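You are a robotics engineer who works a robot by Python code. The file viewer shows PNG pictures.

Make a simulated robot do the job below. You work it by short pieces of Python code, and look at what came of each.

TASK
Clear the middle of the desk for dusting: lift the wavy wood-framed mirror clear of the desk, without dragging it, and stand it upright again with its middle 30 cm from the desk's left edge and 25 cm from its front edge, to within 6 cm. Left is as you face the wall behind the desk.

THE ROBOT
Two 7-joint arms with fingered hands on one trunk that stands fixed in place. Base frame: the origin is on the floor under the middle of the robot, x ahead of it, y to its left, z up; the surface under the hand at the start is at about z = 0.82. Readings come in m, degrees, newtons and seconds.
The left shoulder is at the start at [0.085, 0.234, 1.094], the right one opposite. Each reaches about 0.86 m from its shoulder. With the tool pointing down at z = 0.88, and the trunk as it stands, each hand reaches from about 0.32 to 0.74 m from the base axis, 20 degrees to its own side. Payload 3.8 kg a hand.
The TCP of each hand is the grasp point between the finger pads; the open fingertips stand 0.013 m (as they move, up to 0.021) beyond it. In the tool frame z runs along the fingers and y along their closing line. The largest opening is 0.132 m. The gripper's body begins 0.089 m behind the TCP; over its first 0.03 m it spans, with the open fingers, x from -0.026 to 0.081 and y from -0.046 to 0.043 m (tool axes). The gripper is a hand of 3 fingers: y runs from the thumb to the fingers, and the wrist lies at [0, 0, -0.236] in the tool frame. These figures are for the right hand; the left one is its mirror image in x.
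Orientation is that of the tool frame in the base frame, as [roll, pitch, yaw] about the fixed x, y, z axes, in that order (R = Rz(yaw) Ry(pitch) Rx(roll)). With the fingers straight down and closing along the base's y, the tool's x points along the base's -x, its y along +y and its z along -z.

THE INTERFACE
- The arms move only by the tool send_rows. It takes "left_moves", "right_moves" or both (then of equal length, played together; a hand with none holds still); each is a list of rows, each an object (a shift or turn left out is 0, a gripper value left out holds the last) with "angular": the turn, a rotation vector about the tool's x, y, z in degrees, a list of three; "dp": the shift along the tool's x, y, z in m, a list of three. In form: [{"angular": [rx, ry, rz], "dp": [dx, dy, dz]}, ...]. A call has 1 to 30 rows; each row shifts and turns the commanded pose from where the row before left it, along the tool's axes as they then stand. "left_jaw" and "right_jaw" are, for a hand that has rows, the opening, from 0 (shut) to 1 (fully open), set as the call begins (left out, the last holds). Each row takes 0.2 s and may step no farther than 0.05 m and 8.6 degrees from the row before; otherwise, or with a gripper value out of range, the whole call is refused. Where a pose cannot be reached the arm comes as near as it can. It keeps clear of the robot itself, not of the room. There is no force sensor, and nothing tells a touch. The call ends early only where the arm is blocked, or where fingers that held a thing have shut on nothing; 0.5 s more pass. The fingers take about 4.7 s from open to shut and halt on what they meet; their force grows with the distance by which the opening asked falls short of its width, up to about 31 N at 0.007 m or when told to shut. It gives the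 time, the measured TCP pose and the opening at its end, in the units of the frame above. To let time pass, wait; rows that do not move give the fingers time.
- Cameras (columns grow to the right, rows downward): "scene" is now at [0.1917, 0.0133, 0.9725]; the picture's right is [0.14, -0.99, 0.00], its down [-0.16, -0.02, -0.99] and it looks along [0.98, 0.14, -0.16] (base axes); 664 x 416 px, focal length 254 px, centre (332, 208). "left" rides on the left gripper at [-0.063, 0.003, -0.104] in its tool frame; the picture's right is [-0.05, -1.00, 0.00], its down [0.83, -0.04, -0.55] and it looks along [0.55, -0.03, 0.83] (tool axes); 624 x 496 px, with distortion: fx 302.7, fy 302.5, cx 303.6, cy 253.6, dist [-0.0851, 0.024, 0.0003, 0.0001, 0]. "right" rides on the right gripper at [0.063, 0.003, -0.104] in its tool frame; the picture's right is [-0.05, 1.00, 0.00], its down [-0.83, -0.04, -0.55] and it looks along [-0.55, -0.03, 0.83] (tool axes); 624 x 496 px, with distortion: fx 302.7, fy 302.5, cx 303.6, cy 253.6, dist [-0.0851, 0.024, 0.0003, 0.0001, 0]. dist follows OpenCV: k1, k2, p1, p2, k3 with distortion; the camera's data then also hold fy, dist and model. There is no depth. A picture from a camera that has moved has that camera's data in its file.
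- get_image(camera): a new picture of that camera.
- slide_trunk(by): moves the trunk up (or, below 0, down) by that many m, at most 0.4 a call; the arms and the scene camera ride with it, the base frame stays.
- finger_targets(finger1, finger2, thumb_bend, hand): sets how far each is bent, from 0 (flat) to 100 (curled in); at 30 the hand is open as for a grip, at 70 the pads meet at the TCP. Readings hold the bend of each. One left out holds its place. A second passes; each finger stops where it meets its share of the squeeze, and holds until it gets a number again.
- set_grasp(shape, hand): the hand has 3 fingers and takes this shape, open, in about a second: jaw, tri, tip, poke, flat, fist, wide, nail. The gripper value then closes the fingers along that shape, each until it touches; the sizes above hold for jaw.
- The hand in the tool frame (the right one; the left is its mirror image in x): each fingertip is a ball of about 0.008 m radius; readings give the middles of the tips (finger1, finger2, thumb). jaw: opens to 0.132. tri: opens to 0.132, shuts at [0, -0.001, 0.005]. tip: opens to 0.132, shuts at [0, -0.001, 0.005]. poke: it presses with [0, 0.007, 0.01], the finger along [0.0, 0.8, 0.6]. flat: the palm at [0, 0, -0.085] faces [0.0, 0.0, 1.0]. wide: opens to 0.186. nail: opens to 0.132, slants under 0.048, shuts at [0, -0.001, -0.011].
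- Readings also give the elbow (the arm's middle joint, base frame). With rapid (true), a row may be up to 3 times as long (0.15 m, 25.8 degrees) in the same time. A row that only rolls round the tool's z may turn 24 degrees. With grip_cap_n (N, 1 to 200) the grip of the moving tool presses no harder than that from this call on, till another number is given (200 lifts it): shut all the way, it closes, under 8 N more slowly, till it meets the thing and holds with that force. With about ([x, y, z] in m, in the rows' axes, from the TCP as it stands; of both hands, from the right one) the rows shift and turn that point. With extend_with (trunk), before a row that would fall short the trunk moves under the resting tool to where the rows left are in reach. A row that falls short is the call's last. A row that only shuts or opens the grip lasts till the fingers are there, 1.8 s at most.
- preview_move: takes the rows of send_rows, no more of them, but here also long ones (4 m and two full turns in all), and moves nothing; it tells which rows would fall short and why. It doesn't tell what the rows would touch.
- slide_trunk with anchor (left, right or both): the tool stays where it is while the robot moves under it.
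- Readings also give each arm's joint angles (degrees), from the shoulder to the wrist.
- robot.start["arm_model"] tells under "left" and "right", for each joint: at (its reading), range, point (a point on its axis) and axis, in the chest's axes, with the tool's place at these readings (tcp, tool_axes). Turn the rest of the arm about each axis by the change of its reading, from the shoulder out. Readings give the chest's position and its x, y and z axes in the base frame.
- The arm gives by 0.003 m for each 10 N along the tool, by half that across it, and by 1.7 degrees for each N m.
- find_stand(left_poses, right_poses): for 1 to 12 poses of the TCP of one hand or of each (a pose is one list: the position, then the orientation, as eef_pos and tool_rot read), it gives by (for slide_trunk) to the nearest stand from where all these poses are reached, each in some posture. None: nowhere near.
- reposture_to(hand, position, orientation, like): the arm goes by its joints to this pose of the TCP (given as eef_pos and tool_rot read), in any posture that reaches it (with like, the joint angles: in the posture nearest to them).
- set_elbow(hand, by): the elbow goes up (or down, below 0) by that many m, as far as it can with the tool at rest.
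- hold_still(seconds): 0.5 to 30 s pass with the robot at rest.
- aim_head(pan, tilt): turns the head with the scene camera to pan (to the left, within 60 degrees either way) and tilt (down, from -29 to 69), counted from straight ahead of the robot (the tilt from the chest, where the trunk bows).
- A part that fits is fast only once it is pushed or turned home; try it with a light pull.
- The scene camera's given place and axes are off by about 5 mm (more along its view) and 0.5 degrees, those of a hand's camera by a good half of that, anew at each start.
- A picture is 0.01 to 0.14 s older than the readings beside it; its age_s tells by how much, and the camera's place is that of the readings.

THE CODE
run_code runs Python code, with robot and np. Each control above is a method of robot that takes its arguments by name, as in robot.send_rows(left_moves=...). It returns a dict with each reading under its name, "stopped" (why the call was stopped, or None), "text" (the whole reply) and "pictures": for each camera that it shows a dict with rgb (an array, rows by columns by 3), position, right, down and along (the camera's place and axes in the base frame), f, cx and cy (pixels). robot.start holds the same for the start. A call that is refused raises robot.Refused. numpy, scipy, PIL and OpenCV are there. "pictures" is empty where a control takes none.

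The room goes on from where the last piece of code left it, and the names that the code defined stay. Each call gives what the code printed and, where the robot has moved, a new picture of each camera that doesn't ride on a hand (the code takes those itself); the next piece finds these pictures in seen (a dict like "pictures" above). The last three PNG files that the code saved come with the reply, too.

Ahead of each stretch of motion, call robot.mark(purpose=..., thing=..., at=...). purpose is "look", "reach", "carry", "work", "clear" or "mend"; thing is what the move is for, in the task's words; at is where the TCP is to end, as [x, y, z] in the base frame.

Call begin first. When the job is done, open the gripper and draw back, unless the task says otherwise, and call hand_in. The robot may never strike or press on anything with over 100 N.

Request:
begin()

```text
The code runs in /workdir/runs/start0.
clock: 0.0
left_eef_pos: [0.4433, 0.1508, 1.0724]
left_tool_rot: [180.0, 0.2, -180.0]
left_width: 0.1317
left_shape: jaw
left_bend: [30.0, 30.0, 30.0]
left_fingertips: [[-0.0122, 0.074, 0.0051], [0.0118, 0.0732, 0.0052], [-0.0002, -0.0746, 0.0044]]
left_joint angles: [117.4, 62.8, -49.3, 104.8, -69.6, 115.2, -14.3]
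left_elbow: [0.3531, 0.402, 1.1732]
right_eef_pos: [0.5083, -0.1905, 1.1061]
right_tool_rot: [180.0, 0.1, 180.0]
right_width: 0.132
right_shape: jaw
right_bend: [30.0, 30.0, 30.0]
right_fingertips: [[0.0119, 0.074, 0.0052], [-0.012, 0.0745, 0.0051], [-0.0003, -0.0754, 0.0041]]
right_joint angles: [126.5, 64.6, -60.9, 86.8, -71.8, 115.2, 147.0]
right_elbow: [0.3414, -0.3963, 1.2069]
trunk travel left (down, up): [-0.385, 0.096]
chest position: [0.0387, -0.0004, 1.0847]
chest axes: [[0.9013, 0.0, -0.4332], [0.0, 1.0, 0.0], [0.4332, 0.0, 0.9013]]
head pan, tilt: [7.9, 9.2]
at 0 s; pictures: scene
```

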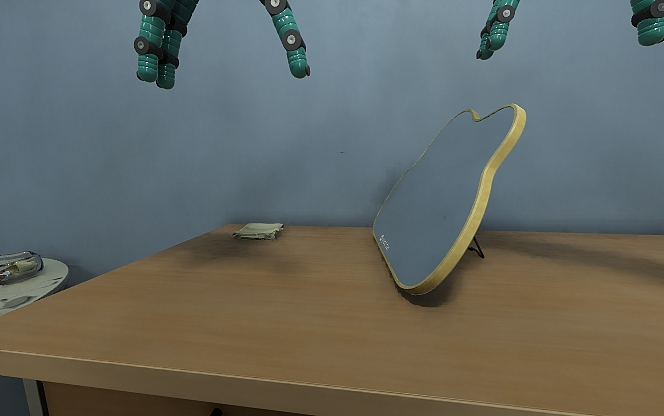

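```python
from PIL import Image
import json
print(robot.start.keys())
print(robot.start["arm_model"])
def grab(cam, name=None, scale=2):
    r = robot.get_image(camera=cam)
    p = r["pictures"][cam]
    im = Image.fromarray(p["rgb"])
    im = im.resize((im.width*scale, im.height*scale), Image.LANCZOS)
    im.save((name or cam)+".png")
    return p
P0 = {c: grab(c) for c in ["scene","left","right"]}
for c,p in P0.items():
    print(c, {k:v for k,v in p.items() if k!='rgb'})
```

```text
dict_keys(['stopped', 'text', 'clock', 'left_eef_pos', 'left_tool_rot', 'left_width', 'left_shape', 'left_bend', 'left_fingertips', 'left_joint angles', 'left_elbow', 'right_eef_pos', 'right_tool_rot', 'right_width', 'right_shape', 'right_bend', 'right_fingertips', 'right_joint angles', 'right_elbow', 'trunk travel left (down, up)', 'chest position', 'chest axes', 'head pan, tilt', 'pictures', 'arm_model'])
{'left': {'at': [117.36, 62.8, -49.34, 104.84, -69.59, 115.16, -14.32], 'range': [[-66.0, 170.0], [-23.0, 147.0], [-147.0, 147.0], [2.0, 144.0], [-164.0, 164.0], [-115.0, 115.0], [-172.0, 172.0]], 'point': [[0.02, 0.1739, 0.0], [0.0381, 0.2341, 0.0284], [0.0982, 0.291, 0.0786], [0.2438, 0.4014, 0.2143], [0.2645, 0.329, 0.2797], [0.2679, 0.1515, 0.3768], [0.2919, 0.1515, 0.3273]], 'axis': [[0.0, -0.9553, -0.2955], [-0.4596, -0.2625, 0.8485], [-0.6212, -0.5877, -0.5183], [0.7622, -0.2996, -0.5739], [-0.0168, 0.877, -0.4802], [0.8723, 0.2476, 0.4217], [-0.4352, -0.0002, 0.9003]], 'slides': [False, False, False, False, False, False, False], 'tcp': [0.3708, 0.1515, 0.164], 'tool_axes': [[-0.9003, -0.0003, -0.4352], [-0.0003, 1.0, 0.0], [0.4352, 0.0002, -0.9003]]}, 'right': {'at': [126.46, 64.65, -60.93, 86.77, -71.84, 115.16, 146.99], 'range': [[-66.0, 170.0], [-23.0, 147.0], [-147.0, 147.0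], [2.0, 144.0], [-164.0, 164.0], [-115.0, 115.0], [-172.0, 172.0]], 'point': [[0.02, -0.1739, 0.0], [0.0364, -0.2333, 0.0311], [0.089, -0.2899, 0.0892], [0.2185, -0.3985, 0.2417], [0.2589, -0.3448, 0.3154], [0.3114, -0.1913, 0.4363], [0.3353, -0.1912, 0.3867]], 'axis': [[0.0, -0.9553, 0.2955], [0.5942, -0.2377, -0.7684], [0.5438, -0.5852, 0.6016], [-0.8073, -0.169, 0.5654], [0.2595, 0.7589, 0.5973], [-0.7552, 0.5449, -0.3643], [0.4345, 0.0, -0.9007]], 'slides': [False, False, False, False, False, False, False], 'tcp': [0.4141, -0.1912, 0.2234], 'tool_axes': [[-0.9007, 0.0001, -0.4345], [0.0001, 1.0, 0.0001], [0.4345, 0.0, -0.9007]]}}
scene {'position': array([0.1917, 0.0133, 0.9725]), 'right': array([ 0.1376, -0.9905,  0.    ]), 'down': array([-0.1585, -0.022 , -0.9871]), 'along': array([ 0.9777,  0.1359, -0.16  ]), 'f': 254.5, 'cx': 332.0, 'cy': 208.0, 'age_s': 0.083}
left {'position': array([0.5068, 0.1544, 1.177 ]), 'right': array([ 5.230e-02, -9.986e-01, -2.000e-04]), 'down': array([-0.8317, -0.0437,  0.5534]), 'along': array([-0.5527, -0.0289, -0.8329]), 'f': 302.7, 'cx': 303.6, 'cy': 253.6, 'fy': 302.5, 'dist': array([-0.0851,  0.024 ,  0.0003,  0.0001,  0.    ]), 'model': 'radial', 'age_s': 0.077}
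right {'position': array([ 0.4461, -0.1889,  1.2099]), 'right': array([5.350e-02, 9.985e-01, 1.000e-04]), 'down': array([ 0.8296, -0.0445,  0.5566]), 'along': array([ 0.5557, -0.0296, -0.8308]), 'f': 302.7, 'cx': 303.6, 'cy': 253.6, 'fy': 302.5, 'dist': array([-0.0851,  0.024 ,  0.0003,  0.0001,  0.    ]), 'model': 'radial', 'age_s': 0.064}
at 0 s; pictures: scene.png, left.png, right.png
```

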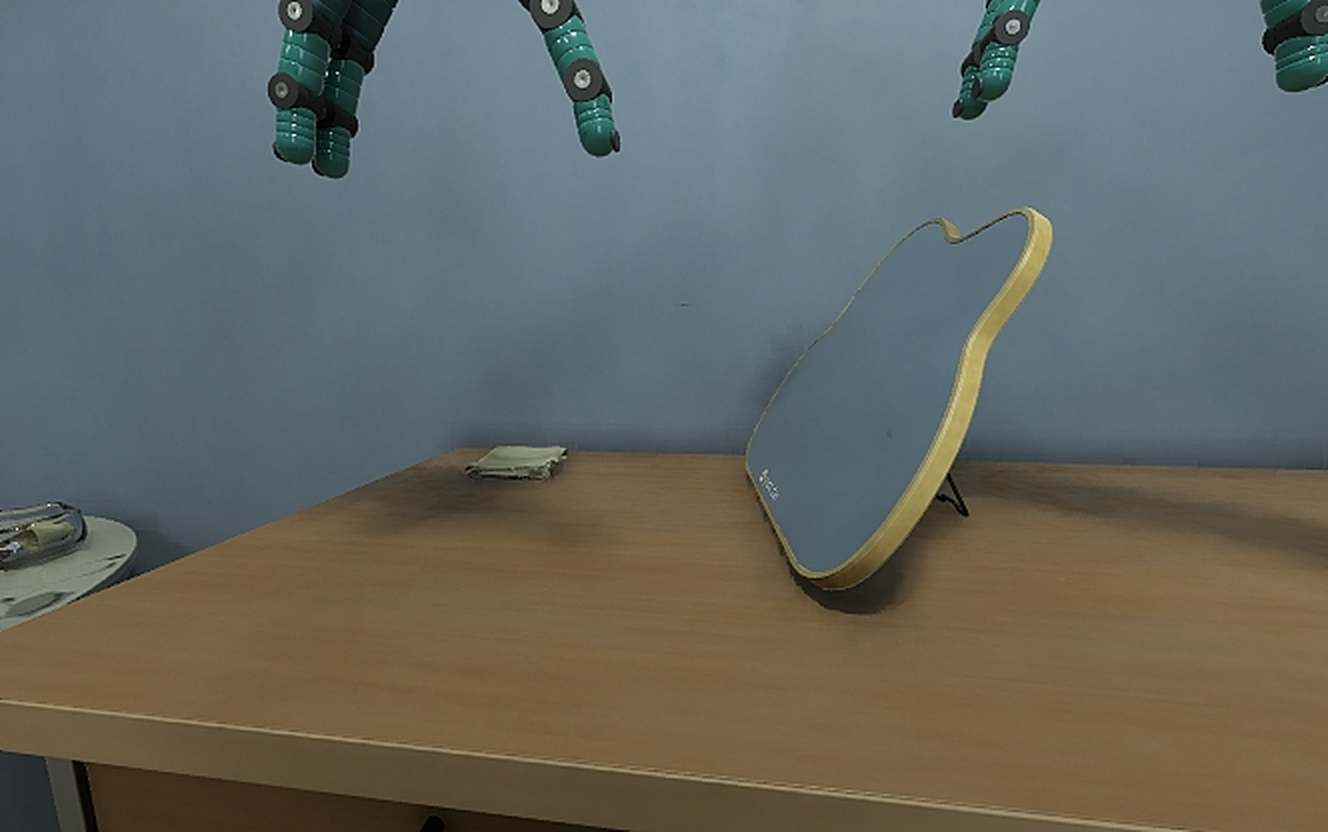

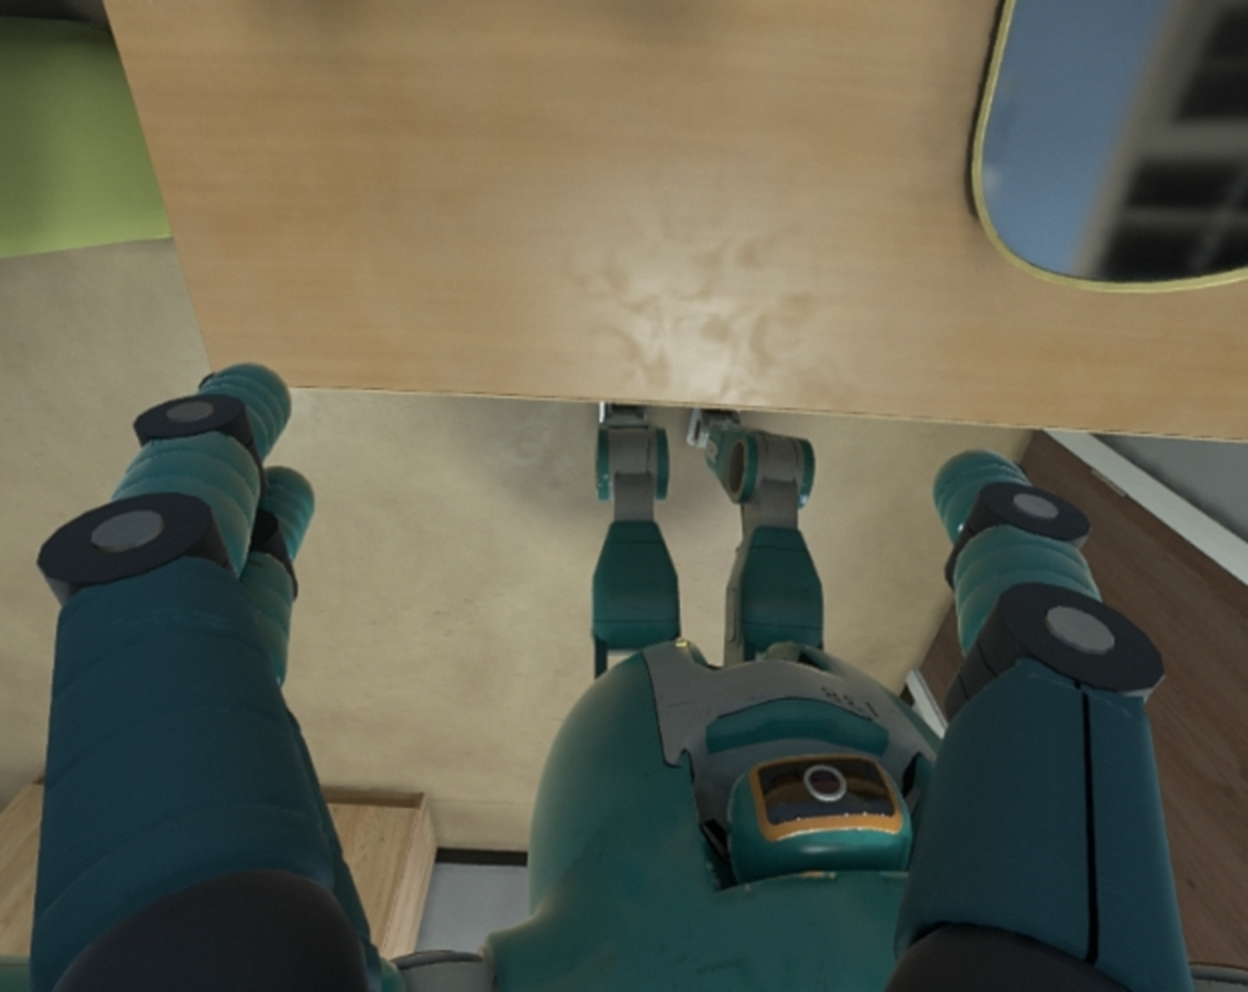

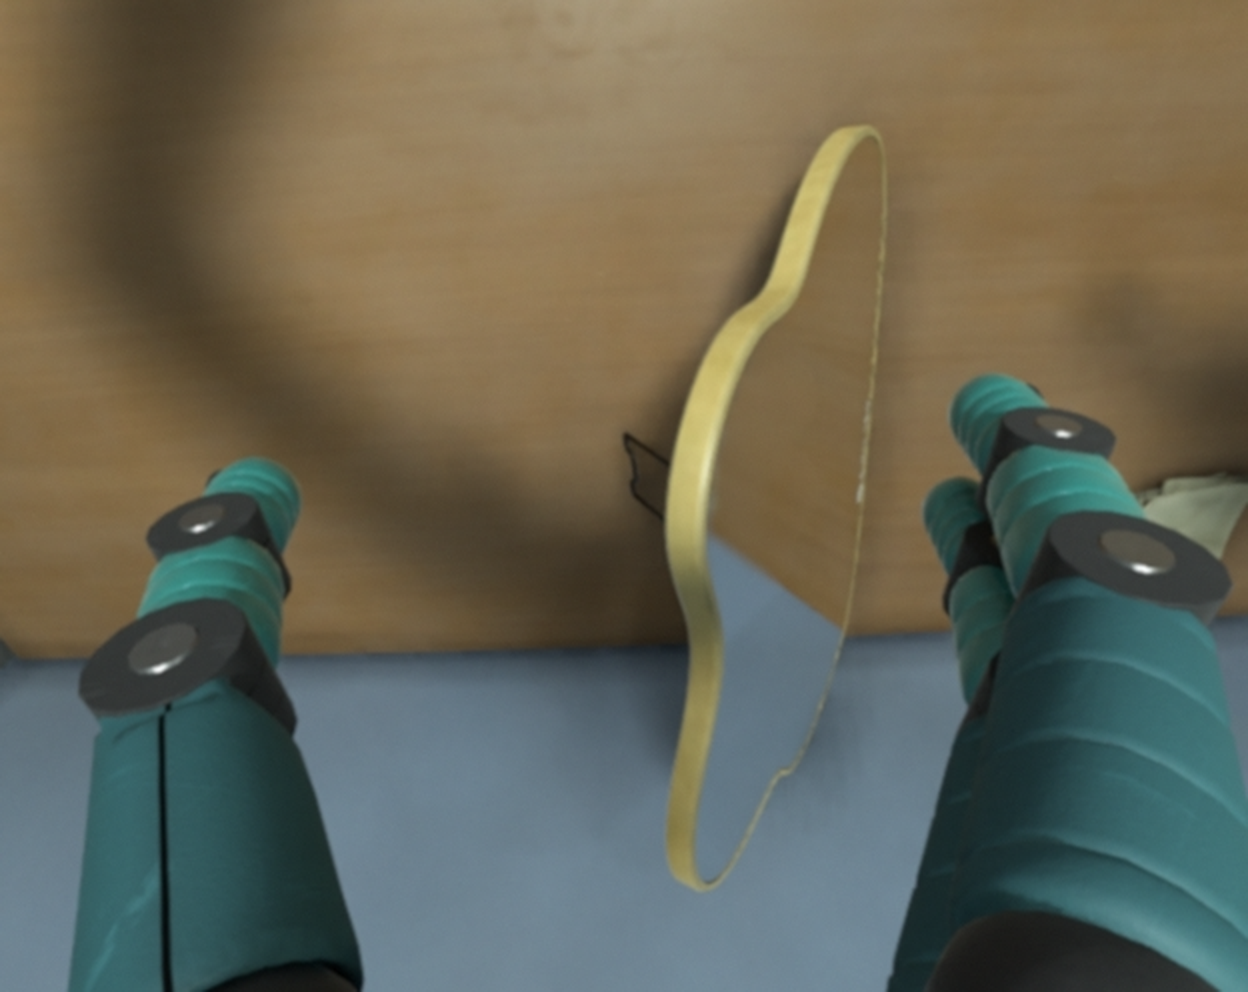

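```python
import cv2
def ray(p,u,v):
    if 'dist' in p:
        K=np.array([[p['f'],0,p['cx']],[0,p['fy'],p['cy']],[0,0,1]])
        x,y=cv2.undistortPoints(np.array([[[u,v]]],float),K,p['dist'])[0,0]
    else:
        x,y=(u-p['cx'])/p['f'],(v-p['cy'])/p['f']
    d=p['along']+x*p['right']+y*p['down']
    return p['position'],d/np.linalg.norm(d)
def proj(p,X):
    X=np.atleast_2d(X)-p['position']
    x=X@p['right'];y=X@p['down'];z=X@p['along']
    x=x/z;y=y/z
    if 'dist' in p:
        k1,k2,p1,p2,k3=p['dist'];r2=x*x+y*y
        s=1+k1*r2+k2*r2*r2
        x,y=x*s+2*p1*x*y+p2*(r2+2*x*x), y*s+p1*(r2+2*y*y)+2*p2*x*y
        return np.c_[p['cx']+p['f']*x,p['cy']+p['fy']*y]
    return np.c_[p['cx']+p['f']*x,p['cy']+p['f']*y]
def onz(p,u,v,z):
    o,d=ray(p,u,v); return o+d*(z-o[2])/d[2]
def crop(p,box,s,name):
    im=Image.fromarray(p['rgb']).crop(box)
    im=im.resize((im.width*s,im.height*s),Image.BICUBIC); im.save(name); return im
np.set_printoptions(precision=4,suppress=True)
S,L,R=P0['scene'],P0['left'],P0['right']
for z in [0.81,0.82,0.83]:
    print('z',z)
    print(' front S',[onz(S,u/2,v/2,z)[:2] for u,v in [(0,700),(600,765),(1140,828)]])
    print(' front L',[onz(L,u/2,v/2,z)[:2] for u,v in [(295,387),(700,404),(1240,440)]])
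    print(' left S',[onz(S,u/2,v/2,z)[:2] for u,v in [(0,632),(230,540),(456,449)]])
    print(' left L',[onz(L,u/2,v/2,z)[:2] for u,v in [(104,0),(173,237),(212,370)]])
    print(' back S',[onz(S,u/2,v/2,z)[:2] for u,v in [(456,449),(700,454),(1320,470)]])
    print(' back R',[onz(R,u/2,v/2,z)[:2] for u,v in [(30,660),(600,647),(900,633),(1240,618)]])
crop(S,(350,85,550,320),5,'a.png');crop(R,(290,40,470,460),3,'b.png');crop(L,(450,0,624,170),5,'c.png')
```

```text
z 0.81
 front S [array([0.354, 0.337]), array([0.3571, 0.0609]), array([ 0.3574, -0.1236])]
 front L [array([0.3474, 0.3517]), array([0.3477, 0.0851]), array([ 0.3459, -0.3129])]
 left S [array([0.3969, 0.4115]), array([0.5251, 0.409 ]), array([0.8527, 0.4045])]
 left L [array([0.5494, 0.4043]), array([0.4397, 0.4054]), array([0.3574, 0.4055])]
 back S [array([0.8527, 0.4045]), array([0.8701, 0.0579]), array([ 0.8904, -0.6883])]
 back R [array([ 0.872 , -0.8115]), array([ 0.8722, -0.2185]), array([0.8719, 0.0665]), array([0.8778, 0.4118])]
z 0.82
 front S [array([0.344 , 0.3171]), array([0.3469, 0.058 ]), array([ 0.3472, -0.1152])]
 front L [array([0.3517, 0.3463]), array([0.3521, 0.087 ]), array([ 0.3503, -0.3001])]
 left S [array([0.3843, 0.387 ]), array([0.5046, 0.3846]), array([0.8121, 0.3804])]
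 left L [array([0.5483, 0.3975]), array([0.4416, 0.3985]), array([0.3615, 0.3986])]
 back S [array([0.8121, 0.3804]), array([0.8283, 0.0552]), array([ 0.8474, -0.6452])]
 back R [array([ 0.8613, -0.796 ]), array([ 0.8615, -0.2177]), array([0.8613, 0.0601]), array([0.867 , 0.3967])]
z 0.83
 front S [array([0.334 , 0.2971]), array([0.3367, 0.0551]), array([ 0.337 , -0.1068])]
 front L [array([0.3561, 0.3409]), array([0.3564, 0.0889]), array([ 0.3547, -0.2874])]
 left S [array([0.3716, 0.3625]), array([0.4841, 0.3603]), array([0.7714, 0.3563])]
 left L [array([0.5471, 0.3907]), array([0.4434, 0.3917]), array([0.3656, 0.3918])]
 back S [array([0.7714, 0.3563]), array([0.7866, 0.0524]), array([ 0.8044, -0.602 ])]
 back R [array([ 0.8507, -0.7804]), array([ 0.8509, -0.217 ]), array([0.8506, 0.0537]), array([0.8563, 0.3817])]
at 0 s; pictures: a.png, b.png, c.png
```

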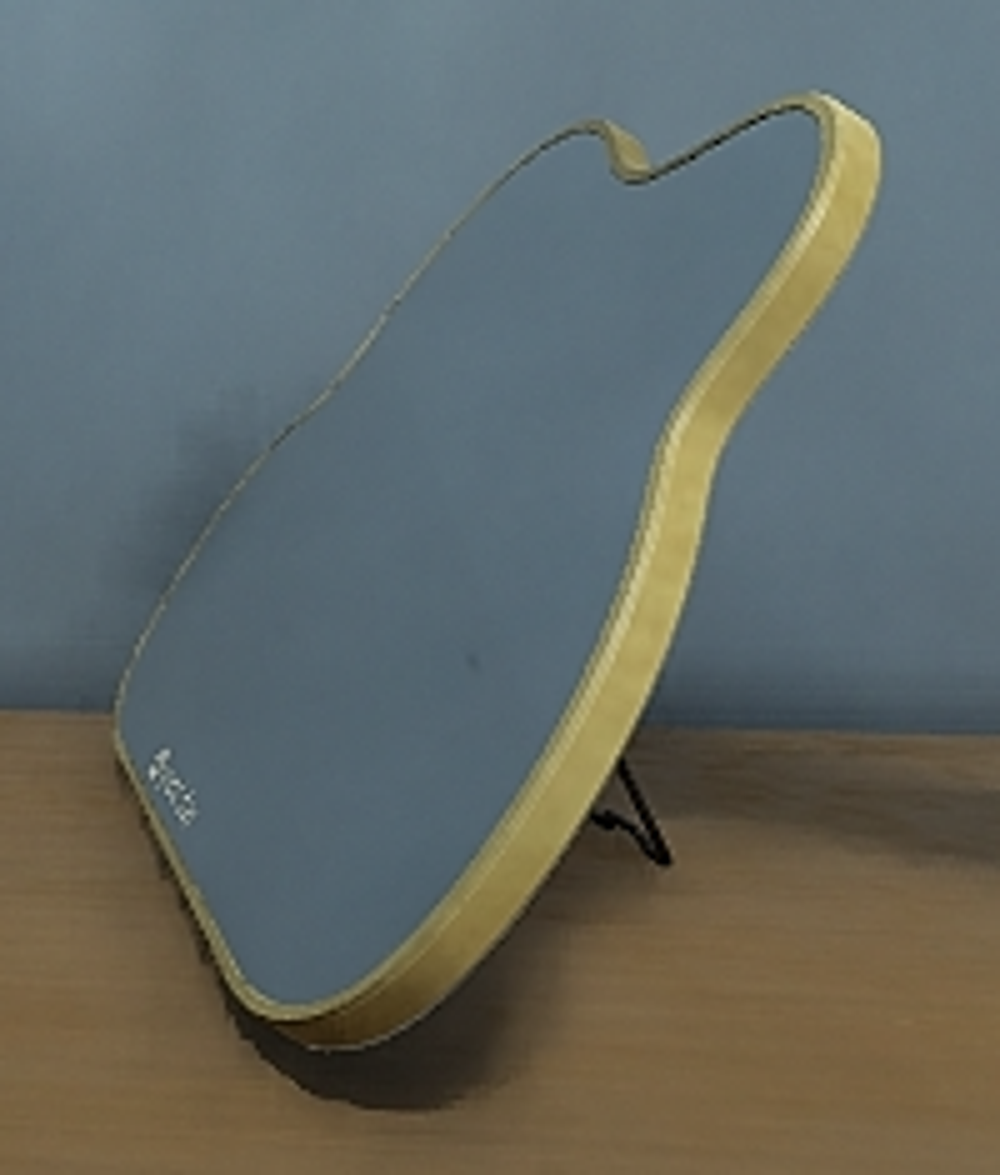

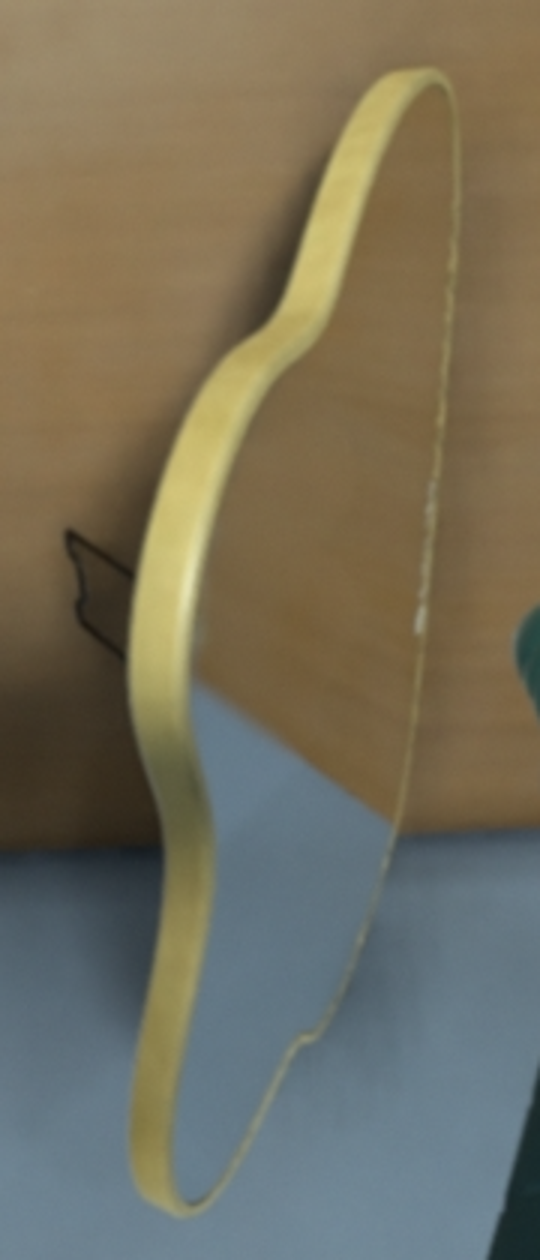

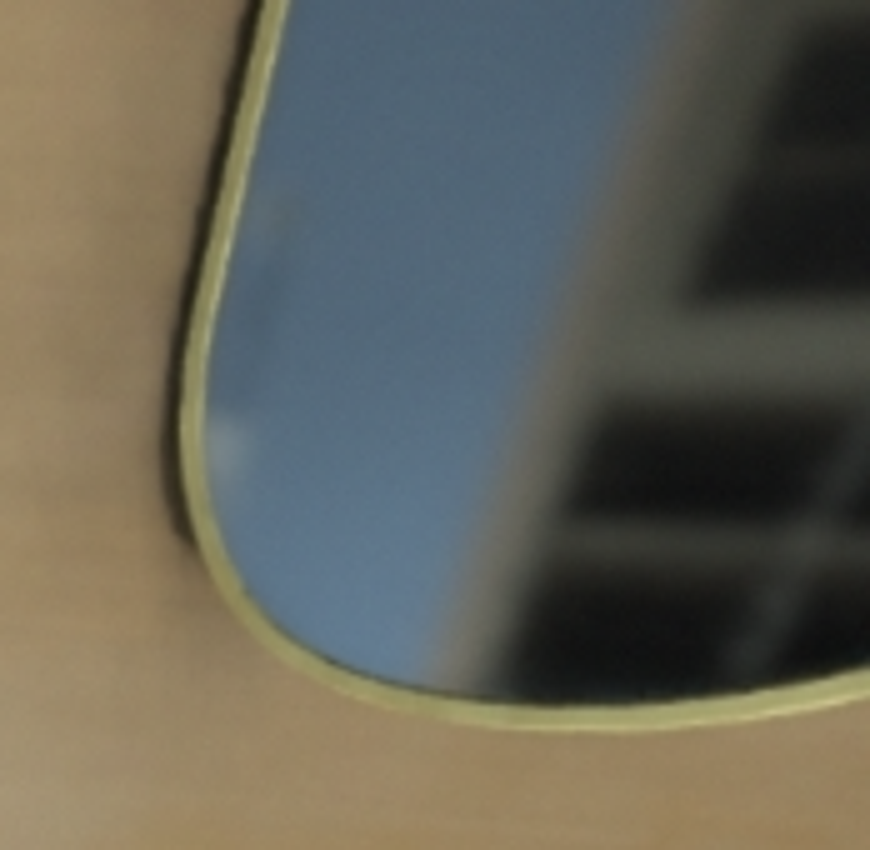

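```python
from scipy.optimize import least_squares
from scipy.spatial.transform import Rotation as Rot
cs=np.array([(115,725),(125,670),(160,600),(215,520),(270,448),(325,395),(370,330),(430,255),(490,190),(540,145),(590,120),(605,125),(612,160),(625,178),(645,178),(700,150),(760,112),(805,95),(830,110),(835,150),(825,195),(785,260),(735,330),(690,395),(665,450),(650,520),(630,590),(590,680),(540,775),(490,850),(430,930),(370,990),(320,1015),(280,1018),(240,995),(200,915),(160,830),(125,760)])/5+[350,85]-0.5
cr=np.array([(435,72),(455,100),(460,170),(455,270),(445,400),(435,520),(425,630),(412,750),(398,835),(375,910),(345,990),(318,1038),(300,1045),(270,1100),(235,1170),(205,1210),(185,1213),(170,1190),(170,1130),(180,1050),(200,950),(210,860),(205,790),(190,720),(187,650),(195,560),(220,460),(255,385),(290,355),(320,320),(340,250),(365,165),(395,105),(420,78)])/3+[290,40]-0.5
cl=np.array([(262,0),(225,150),(195,290),(180,400),(190,510),(230,600),(290,665),(380,710),(500,730),(620,730),(750,716),(870,693)])/5+[450,0]-0.5
def frame(q):
    yaw,tilt,y0=q
    u=np.array([np.cos(yaw),np.sin(yaw),0]); h=np.array([-np.sin(yaw),np.cos(yaw),0])
    n=h*np.cos(tilt)+np.array([0,0,1])*np.sin(tilt)
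    v=-h*np.sin(tilt)+np.array([0,0,1])*np.cos(tilt)
    return np.array([0.6,y0,0.82]),u,v,n
def bp(p,c,q):
    O,u,v,n=frame(q); out=[]
    for a,b in c:
        o,d=ray(p,a,b); out.append(o+d*((O-o)@n)/(d@n))
    return np.array(out)
def dpoly(P,C):
    A=C;B=np.roll(C,-1,0);out=[]
    for p in P:
        t=np.clip(((p-A)*(B-A)).sum(1)/((B-A)**2).sum(1),0,1)
        out.append(np.linalg.norm(A+t[:,None]*(B-A)-p,axis=1).min())
    return np.array(out)
def res(q):
    XS=bp(S,cs,q)
    return np.r_[dpoly(proj(R,XS),cr),dpoly(cr,proj(R,XS)),dpoly(cl,proj(L,XS))]
best=None
for yaw in [0,0.1,0.2]:
  for t in [0.3,0.5]:
    for y0 in [-0.03,-0.06]:
        r=least_squares(res,[yaw,t,y0],loss='soft_l1')
        if best is None or r.cost<best.cost: best=r
q=best.x; print(np.degrees(q[:2]),q[2],best.cost,np.abs(res(q)).mean())
O,u,v,n=frame(q)
XS=bp(S,cs,q);XR=bp(R,cr,q);XL=bp(L,cl,q)
print(np.c_[XS,(XS-O)@u,(XS-O)@v])
img=np.full((900,900,3),255,np.uint8)
for X,c in [(XS,(255,0,0)),(XR,(0,150,0)),(XL,(0,0,255))]:
    pts=np.c_[450+(X-O)@u*2000,800-(X-O)@v*2000].astype(np.int32)
    cv2.polylines(img,[pts],False,c,2)
Image.fromarray(img).save('a.png')
def tri(obs):
    A=np.zeros((3,3));b=np.zeros(3)
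    for p,uu,vv in obs:
        o,d=ray(p,uu,vv);M=np.eye(3)-np.outer(d,d);A+=M;b+=M@o
    X=np.linalg.solve(A,b)
    return X,[proj(p,X)[0]-[uu,vv] for p,uu,vv in obs]
print(tri([(S,668/5+349.5,862/5+84.5),(R,68/3+289.5,532/3+39.5)]))
print(onz(R,68/3+289.5,532/3+39.5,0.815),onz(R,78/3+289.5,618/3+39.5,0.815))
```

```text
[ 5.4202 32.0467] -0.015367482415515471 96.88030541879863 1.7633513962498124
[[ 0.7877 -0.001   0.8254  0.1883  0.0064]
 [ 0.8386 -0.0065  0.8419  0.2384  0.0258]
 [ 0.8653 -0.0245  0.8745  0.2633  0.0643]
 [ 0.8652 -0.0512  0.9169  0.2606  0.1144]
 [ 0.854  -0.0757  0.9543  0.2471  0.1584]
 [ 0.8197 -0.0952  0.98    0.2112  0.1888]
 [ 0.8196 -0.1138  1.0097  0.2093  0.2238]
 [ 0.806  -0.1351  1.0415  0.1937  0.2613]
 [ 0.7828 -0.1523  1.0653  0.1691  0.2894]
 [ 0.7565 -0.1628  1.0781  0.1419  0.3045]
 [ 0.7164 -0.1672  1.079   0.1015  0.3056]
 [ 0.696  -0.1654  1.073   0.0814  0.2985]
 [ 0.6645 -0.1573  1.0555  0.0508  0.2778]
 [ 0.6417 -0.1534  1.0459  0.0285  0.2665]
 [ 0.6256 -0.1532  1.0431  0.0125  0.2632]
 [ 0.6004 -0.1577  1.0464 -0.013   0.2671]
 [ 0.5797 -0.1632  1.052  -0.0341  0.2738]
 [ 0.5611 -0.165   1.052  -0.0528  0.2738]
 [ 0.5425 -0.1619  1.0444 -0.0711  0.2647]
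 [ 0.5262 -0.1558  1.0322 -0.0867  0.2503]
 [ 0.5159 -0.1495  1.0207 -0.0964  0.2367]
 [ 0.512  -0.1408  1.0062 -0.0994  0.2196]
 [ 0.5107 -0.1312  0.9907 -0.0998  0.2014]
 [ 0.5089 -0.1222  0.9762 -0.1008  0.1842]
 [ 0.502  -0.1151  0.9639 -0.107   0.1697]
 [ 0.4872 -0.1073  0.9492 -0.1209  0.1524]
 [ 0.4752 -0.0997  0.9354 -0.1322  0.1361]
 [ 0.4653 -0.0897  0.9178 -0.1411  0.1154]
 [ 0.4576 -0.0788  0.8994 -0.1477  0.0936]
 [ 0.4548 -0.0693  0.8839 -0.1496  0.0754]
 [ 0.4538 -0.0585  0.8665 -0.1496  0.0548]
 [ 0.4577 -0.0482  0.8507 -0.1447  0.0362]
 [ 0.4679 -0.0401  0.8395 -0.1339  0.023 ]
 [ 0.4817 -0.0338  0.8314 -0.1195  0.0135]
 [ 0.506  -0.0275  0.8252 -0.0947  0.0061]
 [ 0.5599 -0.022   0.8244 -0.0405  0.0052]
 [ 0.6385 -0.0143  0.8241  0.0384  0.0048]
 [ 0.7352 -0.0044  0.8229  0.1356  0.0034]]
(array([ 0.6446, -0.1873,  0.8187]), [array([-0.1624, -0.0665]), array([-0.1249, -0.1157])])
[ 0.6466 -0.1871  0.815 ] [ 0.6962 -0.1838  0.815 ]
at 0 s; pictures: a.png
```

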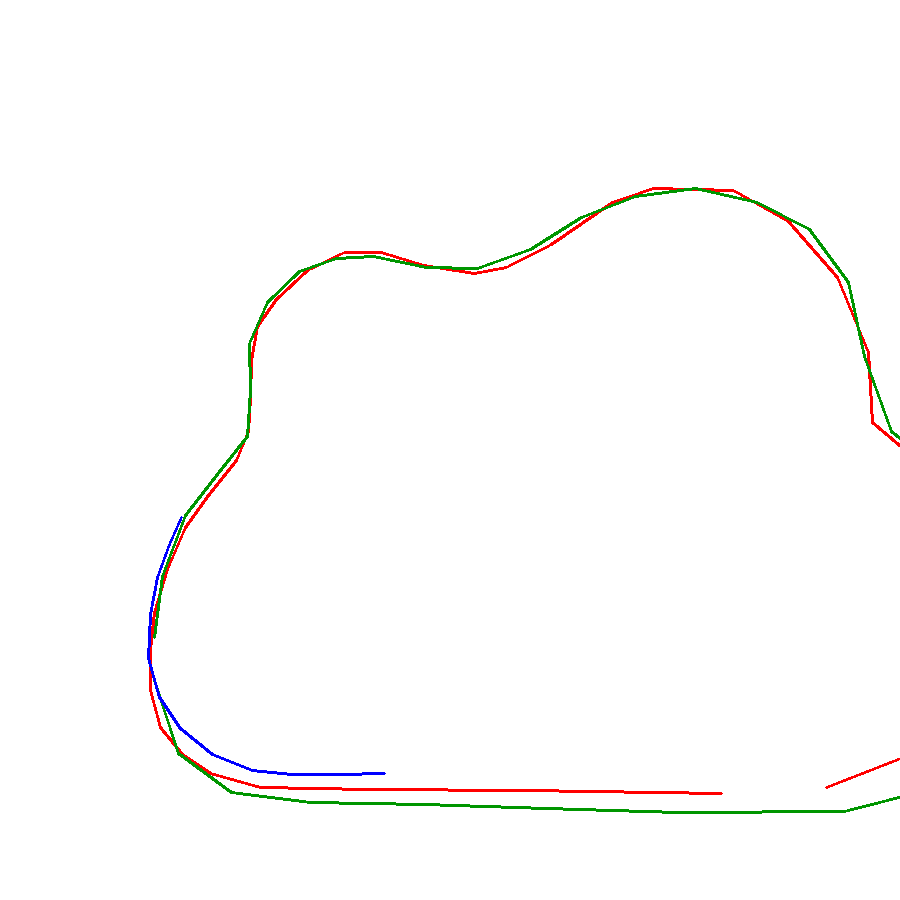

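```python
uv=np.c_[(XS-O)@u,(XS-O)@v]
M=cv2.moments((uv*1000).astype(np.float32)); print('centroid',M['m10']/M['m00'],M['m01']/M['m00'],M['m00']/1e6)
uvr=np.c_[(XR-O)@u,(XR-O)@v]
M=cv2.moments((uvr*1000).astype(np.float32)); print('centroid R',M['m10']/M['m00'],M['m01']/M['m00'], uvr.min(0),uvr.max(0))
def plane_of(p,a,b):
    o,d1=ray(p,*a);_,d2=ray(p,*b);nn=np.cross(d1,d2);return nn/np.linalg.norm(nn)
n1=plane_of(S,(668/5+349.5,862/5+84.5),(622/5+349.5,760/5+84.5))
n2=plane_of(R,(68/3+289.5,532/3+39.5),(132/3+289.5,577/3+39.5))
d=np.cross(n1,n2);d/=np.linalg.norm(d);d*=np.sign(d[2]);print('leg dir',d)
F=np.array([0.6446,-0.1873,0.8187])
t=((O-0.018*n-F)@n)/(d@n);H=F+t*d;print('hinge',H,(H-O)@u,(H-O)@v,t)
print('foot uvn',(F-O)@u,(F-O)@v,(F-O)@n)
# overlay back outline for several thicknesses
def overlay(p,box,s,name,curves):
    im=np.array(Image.fromarray(p['rgb']).crop(box).resize(((box[2]-box[0])*s,(box[3]-box[1])*s),Image.BICUBIC))
    for X,c in curves:
        pts=((proj(p,X)+0.5-box[:2])*s).astype(np.int32)
        cv2.polylines(im,[pts],True,c,1,cv2.LINE_AA)
    Image.fromarray(im).save(name)
overlay(S,(350,85,550,320),5,'a.png',[(XS,(255,0,0)),(XS-0.016*n,(0,255,0))])
overlay(R,(290,40,470,460),3,'b.png',[(XR,(255,0,0)),(XR-0.016*n,(0,255,0))])
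crop(S,(120,0,330,100),6,'c.png')
```

```text
centroid 58.86661111183445 135.331988376892 0.09731177261252008
centroid R 64.8390400096702 130.23296495726314 [-0.148  -0.0063] [0.2776 0.3058]
leg dir [-0.0509  0.4588  0.8871]
hinge [ 0.6368 -0.1174  0.9539] 0.02703673554972223 0.1692136462422611 0.15238393848582796
foot uvn 0.028159833498620074 0.09195479869772169 -0.1493418205886434
at 0 s; pictures: a.png, b.png, c.png
```

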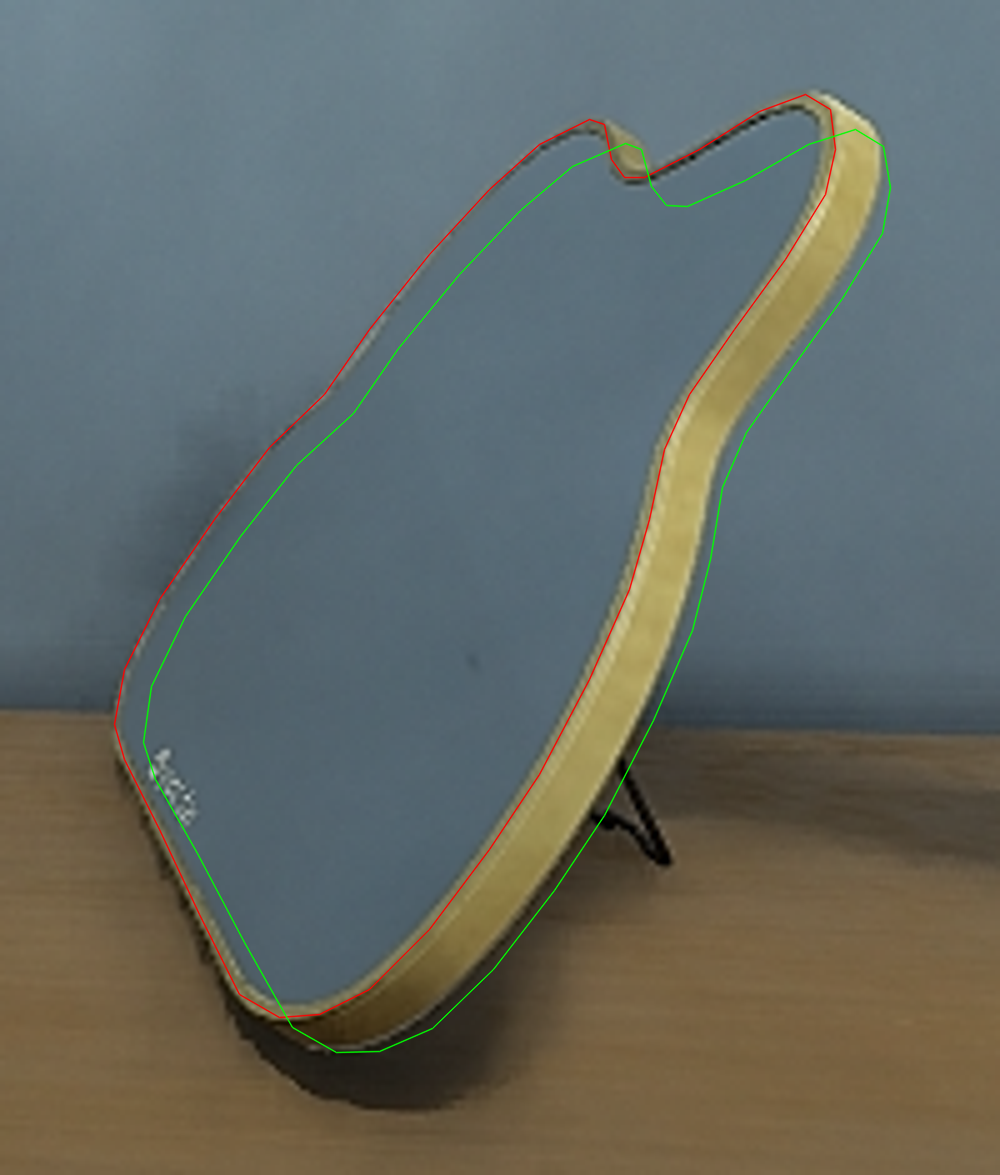

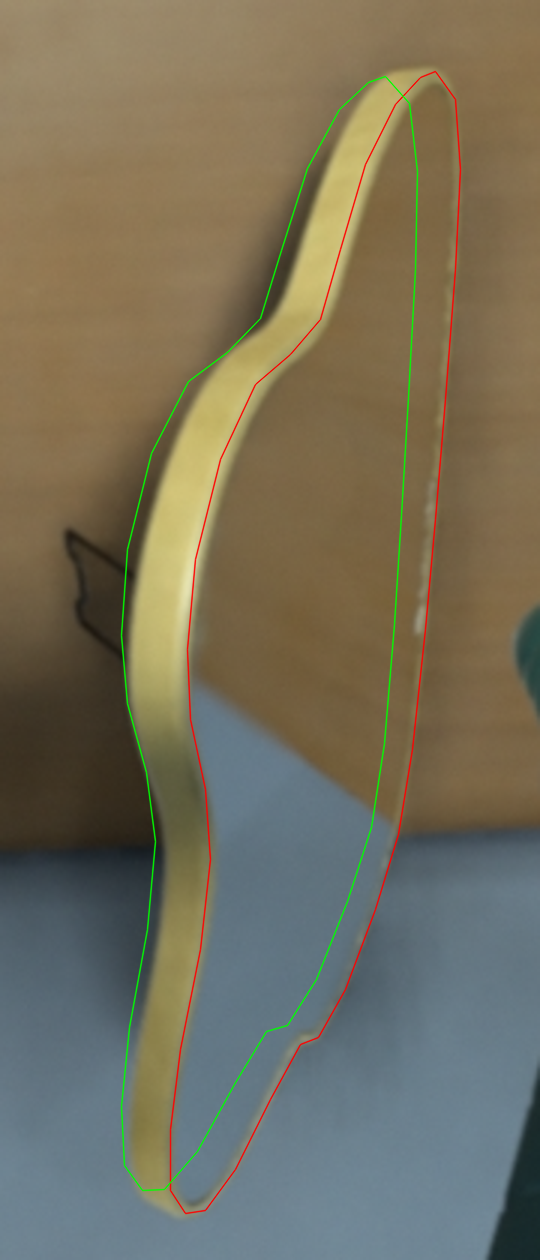

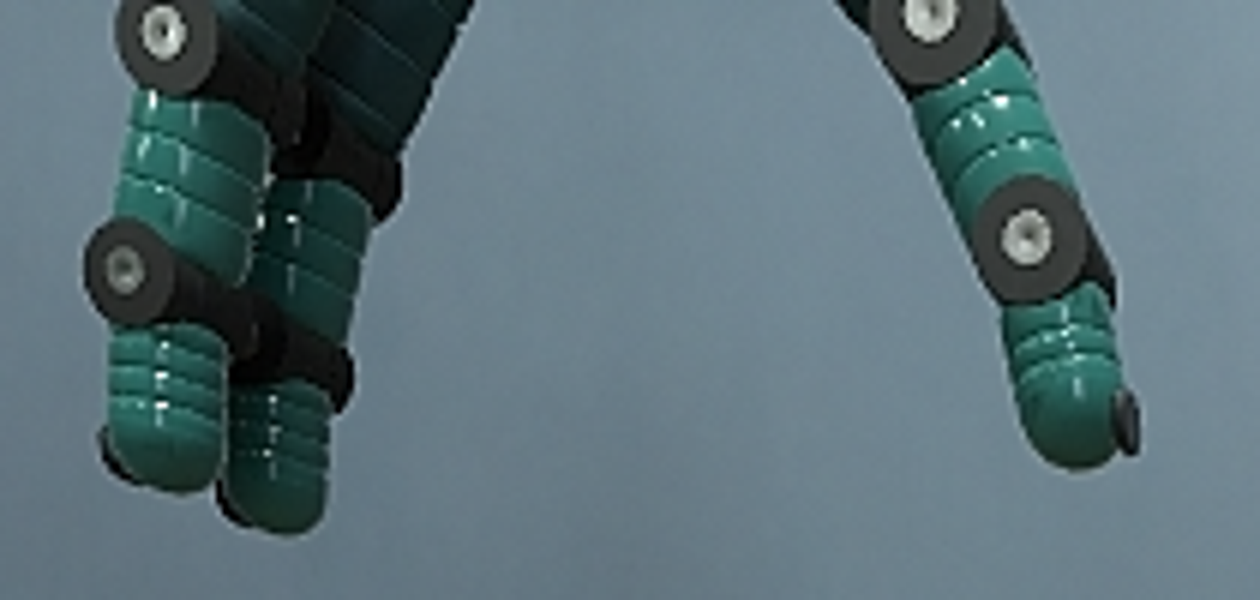

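```python
zd=0.814
print('cloth S',[onz(S,a/2,b/2,zd)[:2] for a,b in [(466,476),(550,480),(567,460)]])
print('cloth R',[onz(R,a/2,b/2,zd+0.005)[:2] for a,b in [(1138,495),(1165,480),(1235,474),(1222,558)]])
crop(S,(215,205,305,255),10,'a.png');crop(R,(544,215,624,315),8,'b.png')
h=np.array([-np.sin(q[0]),np.cos(q[0]),0])
mid=O+0.0575*u-0.084*h; tgt=np.array([0.349+0.25,0.403-0.30,mid[2]]); shift=tgt-mid
print('mid',mid,'shift',shift)
print('bottom at target',(XS+shift)[[0,1,2,3,33,34,37]])
def grasp(alpha,gu,gv):
    a=np.radians(alpha)
    z=-v*np.cos(a)+u*np.sin(a); y=n; x=np.cross(y,z)
    return O+gu*u+gv*v-0.007*n, np.c_[x,y,z]
from scipy.interpolate import splprep,splev
tck,_=splprep(np.r_[XS,XS[:1]].T,s=0,per=1,k=1);XD=np.array(splev(np.linspace(0,1,800),tck)).T
for al,gv in [(5,0.22),(10,0.215),(12,0.215),(15,0.215)]:
    G,RG=grasp(al,0.058,gv)
    T=(XD-G)@RG
    m=(T[:,0]>-0.03)&(T[:,0]<0.03); m2=(T[:,0]>0.03)&(T[:,0]<0.09)
    print(al,gv,G,'edge z under palm',T[m,2].min(),'under cam',T[m2,2].min())
def pose(r,hand):
    return np.array(r[hand+'_eef_pos']),Rot.from_euler('xyz',r[hand+'_tool_rot'],degrees=True).as_matrix()
def rows_from(p0,R0,poses):
    rows=[]
    for p,Rm in poses:
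        rows.append({'dp':(R0.T@(p-p0)).tolist(),'angular':Rot.from_matrix(R0.T@Rm).as_rotvec(degrees=True).tolist()})
        p0,R0=p,Rm
    return rows
G,RG=grasp(10,0.058,0.217)
pr,Rr=pose(robot.start,'right')
PRE=G-0.10*RG[:,2]
print(G,PRE,Rot.from_matrix(RG).as_euler('xyz',degrees=True))
up=np.array([0,0,0.045])
print(robot.preview_move(right_moves=rows_from(pr,Rr,[(PRE,RG),(G,RG),(G+up,RG),(G+up+shift,RG),(G+shift,RG),(G+shift-0.13*RG[:,2],RG)]))['text'])
```

```text
cloth S [array([0.711 , 0.3107]), array([0.7088, 0.2113]), array([0.7976, 0.2218])]
cloth R [array([0.7186, 0.2276]), array([0.7051, 0.2445]), array([0.7023, 0.3019]), array([0.7907, 0.3384])]
mid [ 0.6652 -0.0936  0.82  ] shift [-0.0662  0.1966  0.    ]
bottom at target [[0.7216 0.1956 0.8254]
 [0.7724 0.1901 0.8419]
 [0.7991 0.1721 0.8745]
 [0.799  0.1454 0.9169]
 [0.4155 0.1628 0.8314]
 [0.4398 0.169  0.8252]
 [0.669  0.1922 0.8229]]
5 0.22 [ 0.6693 -0.132   1.0028] edge z under palm -0.07577764814767407 under cam -0.0617393524752151
10 0.215 [ 0.6691 -0.1294  0.9985] edge z under palm -0.07475955723157611 under cam -0.07547824926344894
12 0.215 [ 0.6691 -0.1294  0.9985] edge z under palm -0.07253290808078318 under cam -0.07918944482240536
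15 0.215 [ 0.6691 -0.1294  0.9985] edge z under palm -0.06939604876889906 under cam -0.08456965322625751
[ 0.6692 -0.1304  1.0002] [ 0.6568 -0.1841  1.0837] [ 147.5575    8.4639 -179.9248]
every row is in reach
right fingertips at the last pose, as now bent (base frame): [[0.57, 0.061, 1.143], [0.594, 0.061, 1.146], [0.593, -0.065, 1.066]]
at 0 s; pictures: scene, a.png, b.png
```

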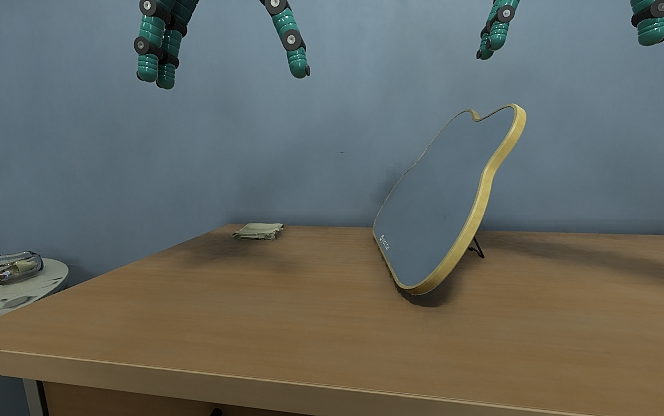

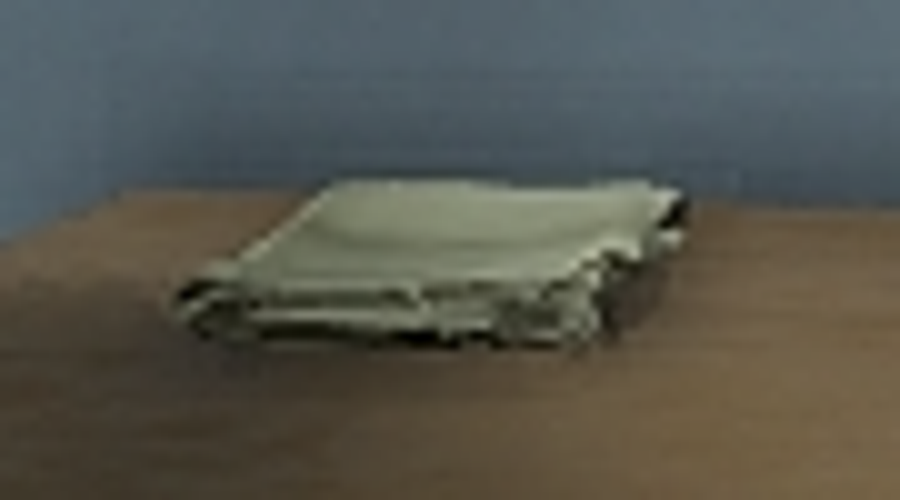

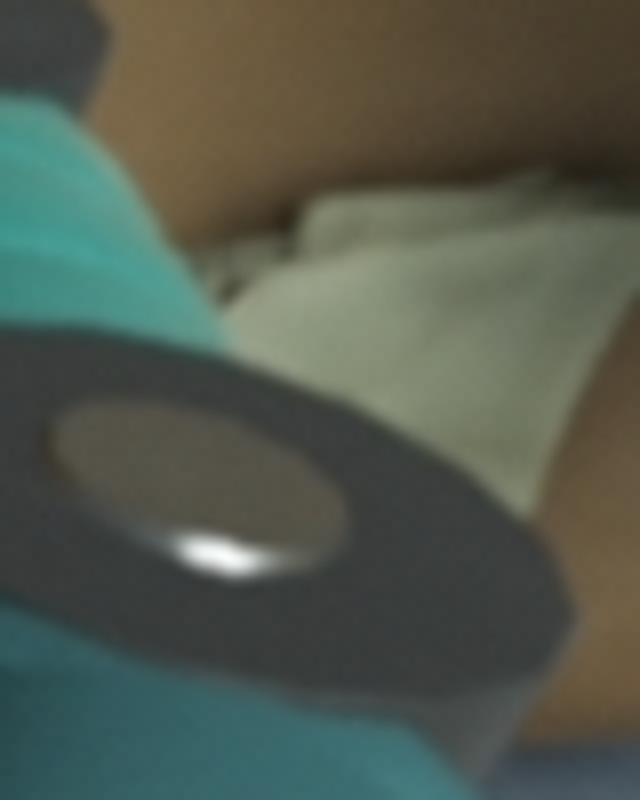

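```python
from scipy.spatial.transform import Slerp
def ease(N):
    t=np.arange(1,N+1)/N; return t*t*(3-2*t)
def line(p0,R0,p1,R1,N):
    sl=Slerp([0,1],Rot.from_matrix([R0,R1]))
    return [(p0+(p1-p0)*s,sl(min(s,1)).as_matrix()) for s in ease(N)]
pl,Rl=pose(robot.start,'left')
PRE=G-0.095*RG[:,2]
N=10
pathR=line(pr,Rr,PRE,RG,N)
pathR=[(p+np.array([0,0,0.02*np.sin(np.pi*s)]),Rm) for (p,Rm),s in zip(pathR,ease(N))]
PL=pl+np.array([0,0.15,0])
pathL=line(pl,Rl,PL,Rl,N)
for p,Rm in pathR:
    tips=np.array([[0.012,0.048,0.013],[-0.012,0.048,0.013],[0,-0.048,0.013]])@Rm.T+p
    print(p,[round(np.linalg.norm(XD-0.007*n-t,axis=1).min(),3) for t in tips])
print(robot.preview_move(right_moves=rows_from(pr,Rr,pathR),left_moves=rows_from(pl,Rl,pathL))['text'])
```

```text
[ 0.5125 -0.1902  1.1071] [np.float64(0.073), np.float64(0.063), np.float64(0.093)]
[ 0.5238 -0.1896  1.1098] [np.float64(0.072), np.float64(0.064), np.float64(0.088)]
[ 0.5405 -0.1885  1.1129] [np.float64(0.072), np.float64(0.067), np.float64(0.081)]
[ 0.5608 -0.1873  1.1146] [np.float64(0.072), np.float64(0.071), np.float64(0.075)]
[ 0.5829 -0.186   1.1128] [np.float64(0.073), np.float64(0.075), np.float64(0.071)]
[ 0.6049 -0.1846  1.1068] [np.float64(0.072), np.float64(0.077), np.float64(0.069)]
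[ 0.6252 -0.1834  1.0978] [np.float64(0.069), np.float64(0.069), np.float64(0.067)]
[ 0.6419 -0.1823  1.0887] [np.float64(0.063), np.float64(0.059), np.float64(0.057)]
[ 0.6533 -0.1817  1.082 ] [np.float64(0.056), np.float64(0.053), np.float64(0.053)]
[ 0.6574 -0.1814  1.0795] [np.float64(0.054), np.float64(0.05), np.float64(0.052)]
every row is in reach
left fingertips at the last pose, as now bent (base frame): [[0.456, 0.376, 1.067], [0.432, 0.376, 1.067], [0.444, 0.227, 1.068]]
right fingertips at the last pose, as now bent (base frame): [[0.64, -0.117, 1.114], [0.664, -0.117, 1.117], [0.664, -0.243, 1.037]]
at 0 s; pictures: scene
```

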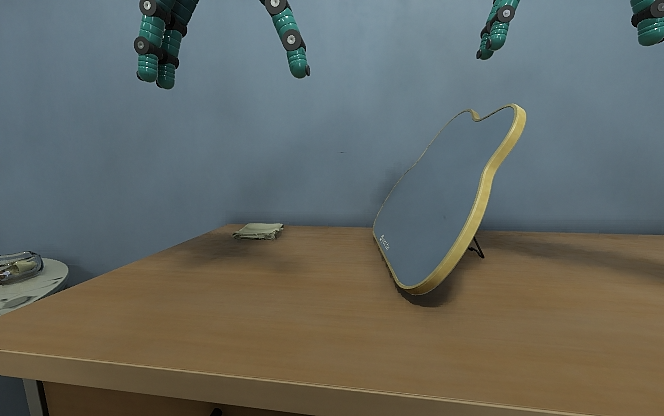

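```python
robot.mark(purpose="reach",thing="wavy wood-framed mirror",at=G.tolist())
r1=robot.send_rows(right_moves=rows_from(pr,Rr,pathR),left_moves=rows_from(pl,Rl,pathL),right_jaw=0.55)
print(r1['text'])
P1={c:robot.get_image(camera=c)['pictures'][c] for c in ['scene','right','left']}
overlay(P1['right'],(0,0,624,496),2,'a.png',[(XS,(255,0,0)),(XS-0.014*n,(0,255,0))])
overlay(P1['scene'],(350,20,600,320),4,'b.png',[(XS,(255,0,0))])
print(P1['scene']['position'])
```

```text
clock: 2.4
left_eef_pos: [0.4429, 0.3011, 1.0724]
left_tool_rot: [180.0, 0.2, -180.0]
left_width: 0.1317
left_shape: jaw
left_bend: [30.0, 30.0, 30.0]
left_fingertips: [[-0.0122, 0.074, 0.0051], [0.0118, 0.0732, 0.0052], [-0.0002, -0.0746, 0.0044]]
left_joint angles: [120.8, 89.0, -62.3, 105.6, -66.3, 109.8, -39.9]
left_elbow: [0.2471, 0.4957, 1.1962]
right_eef_pos: [0.6582, -0.1808, 1.0787]
right_tool_rot: [147.8, 8.5, -179.8]
right_width: 0.072
right_shape: jaw
right_bend: [48.0, 48.0, 48.0]
right_fingertips: [[0.0113, 0.044, 0.0056], [-0.0108, 0.0438, 0.0048], [0.0004, -0.0447, 0.0039]]
right_joint angles: [118.1, 59.8, -60.7, 54.2, -64.8, 91.0, 114.9]
right_elbow: [0.3643, -0.3851, 1.1663]
left joints allow a turn about the tool's z of: [130.0, -210.0]
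right joints allow a turn about the tool's z of: [60.0, -290.0]
trunk travel left (down, up): [-0.385, 0.096]
chest position: [0.0388, -0.0004, 1.0846]
chest axes: [[0.9012, 0.0, -0.4334], [0.0, 1.0, 0.0], [0.4334, 0.0, 0.9012]]
head pan, tilt: [7.9, 9.2]
[0.1918 0.0133 0.9724]
at 2 s; pictures: scene, a.png, b.png
```

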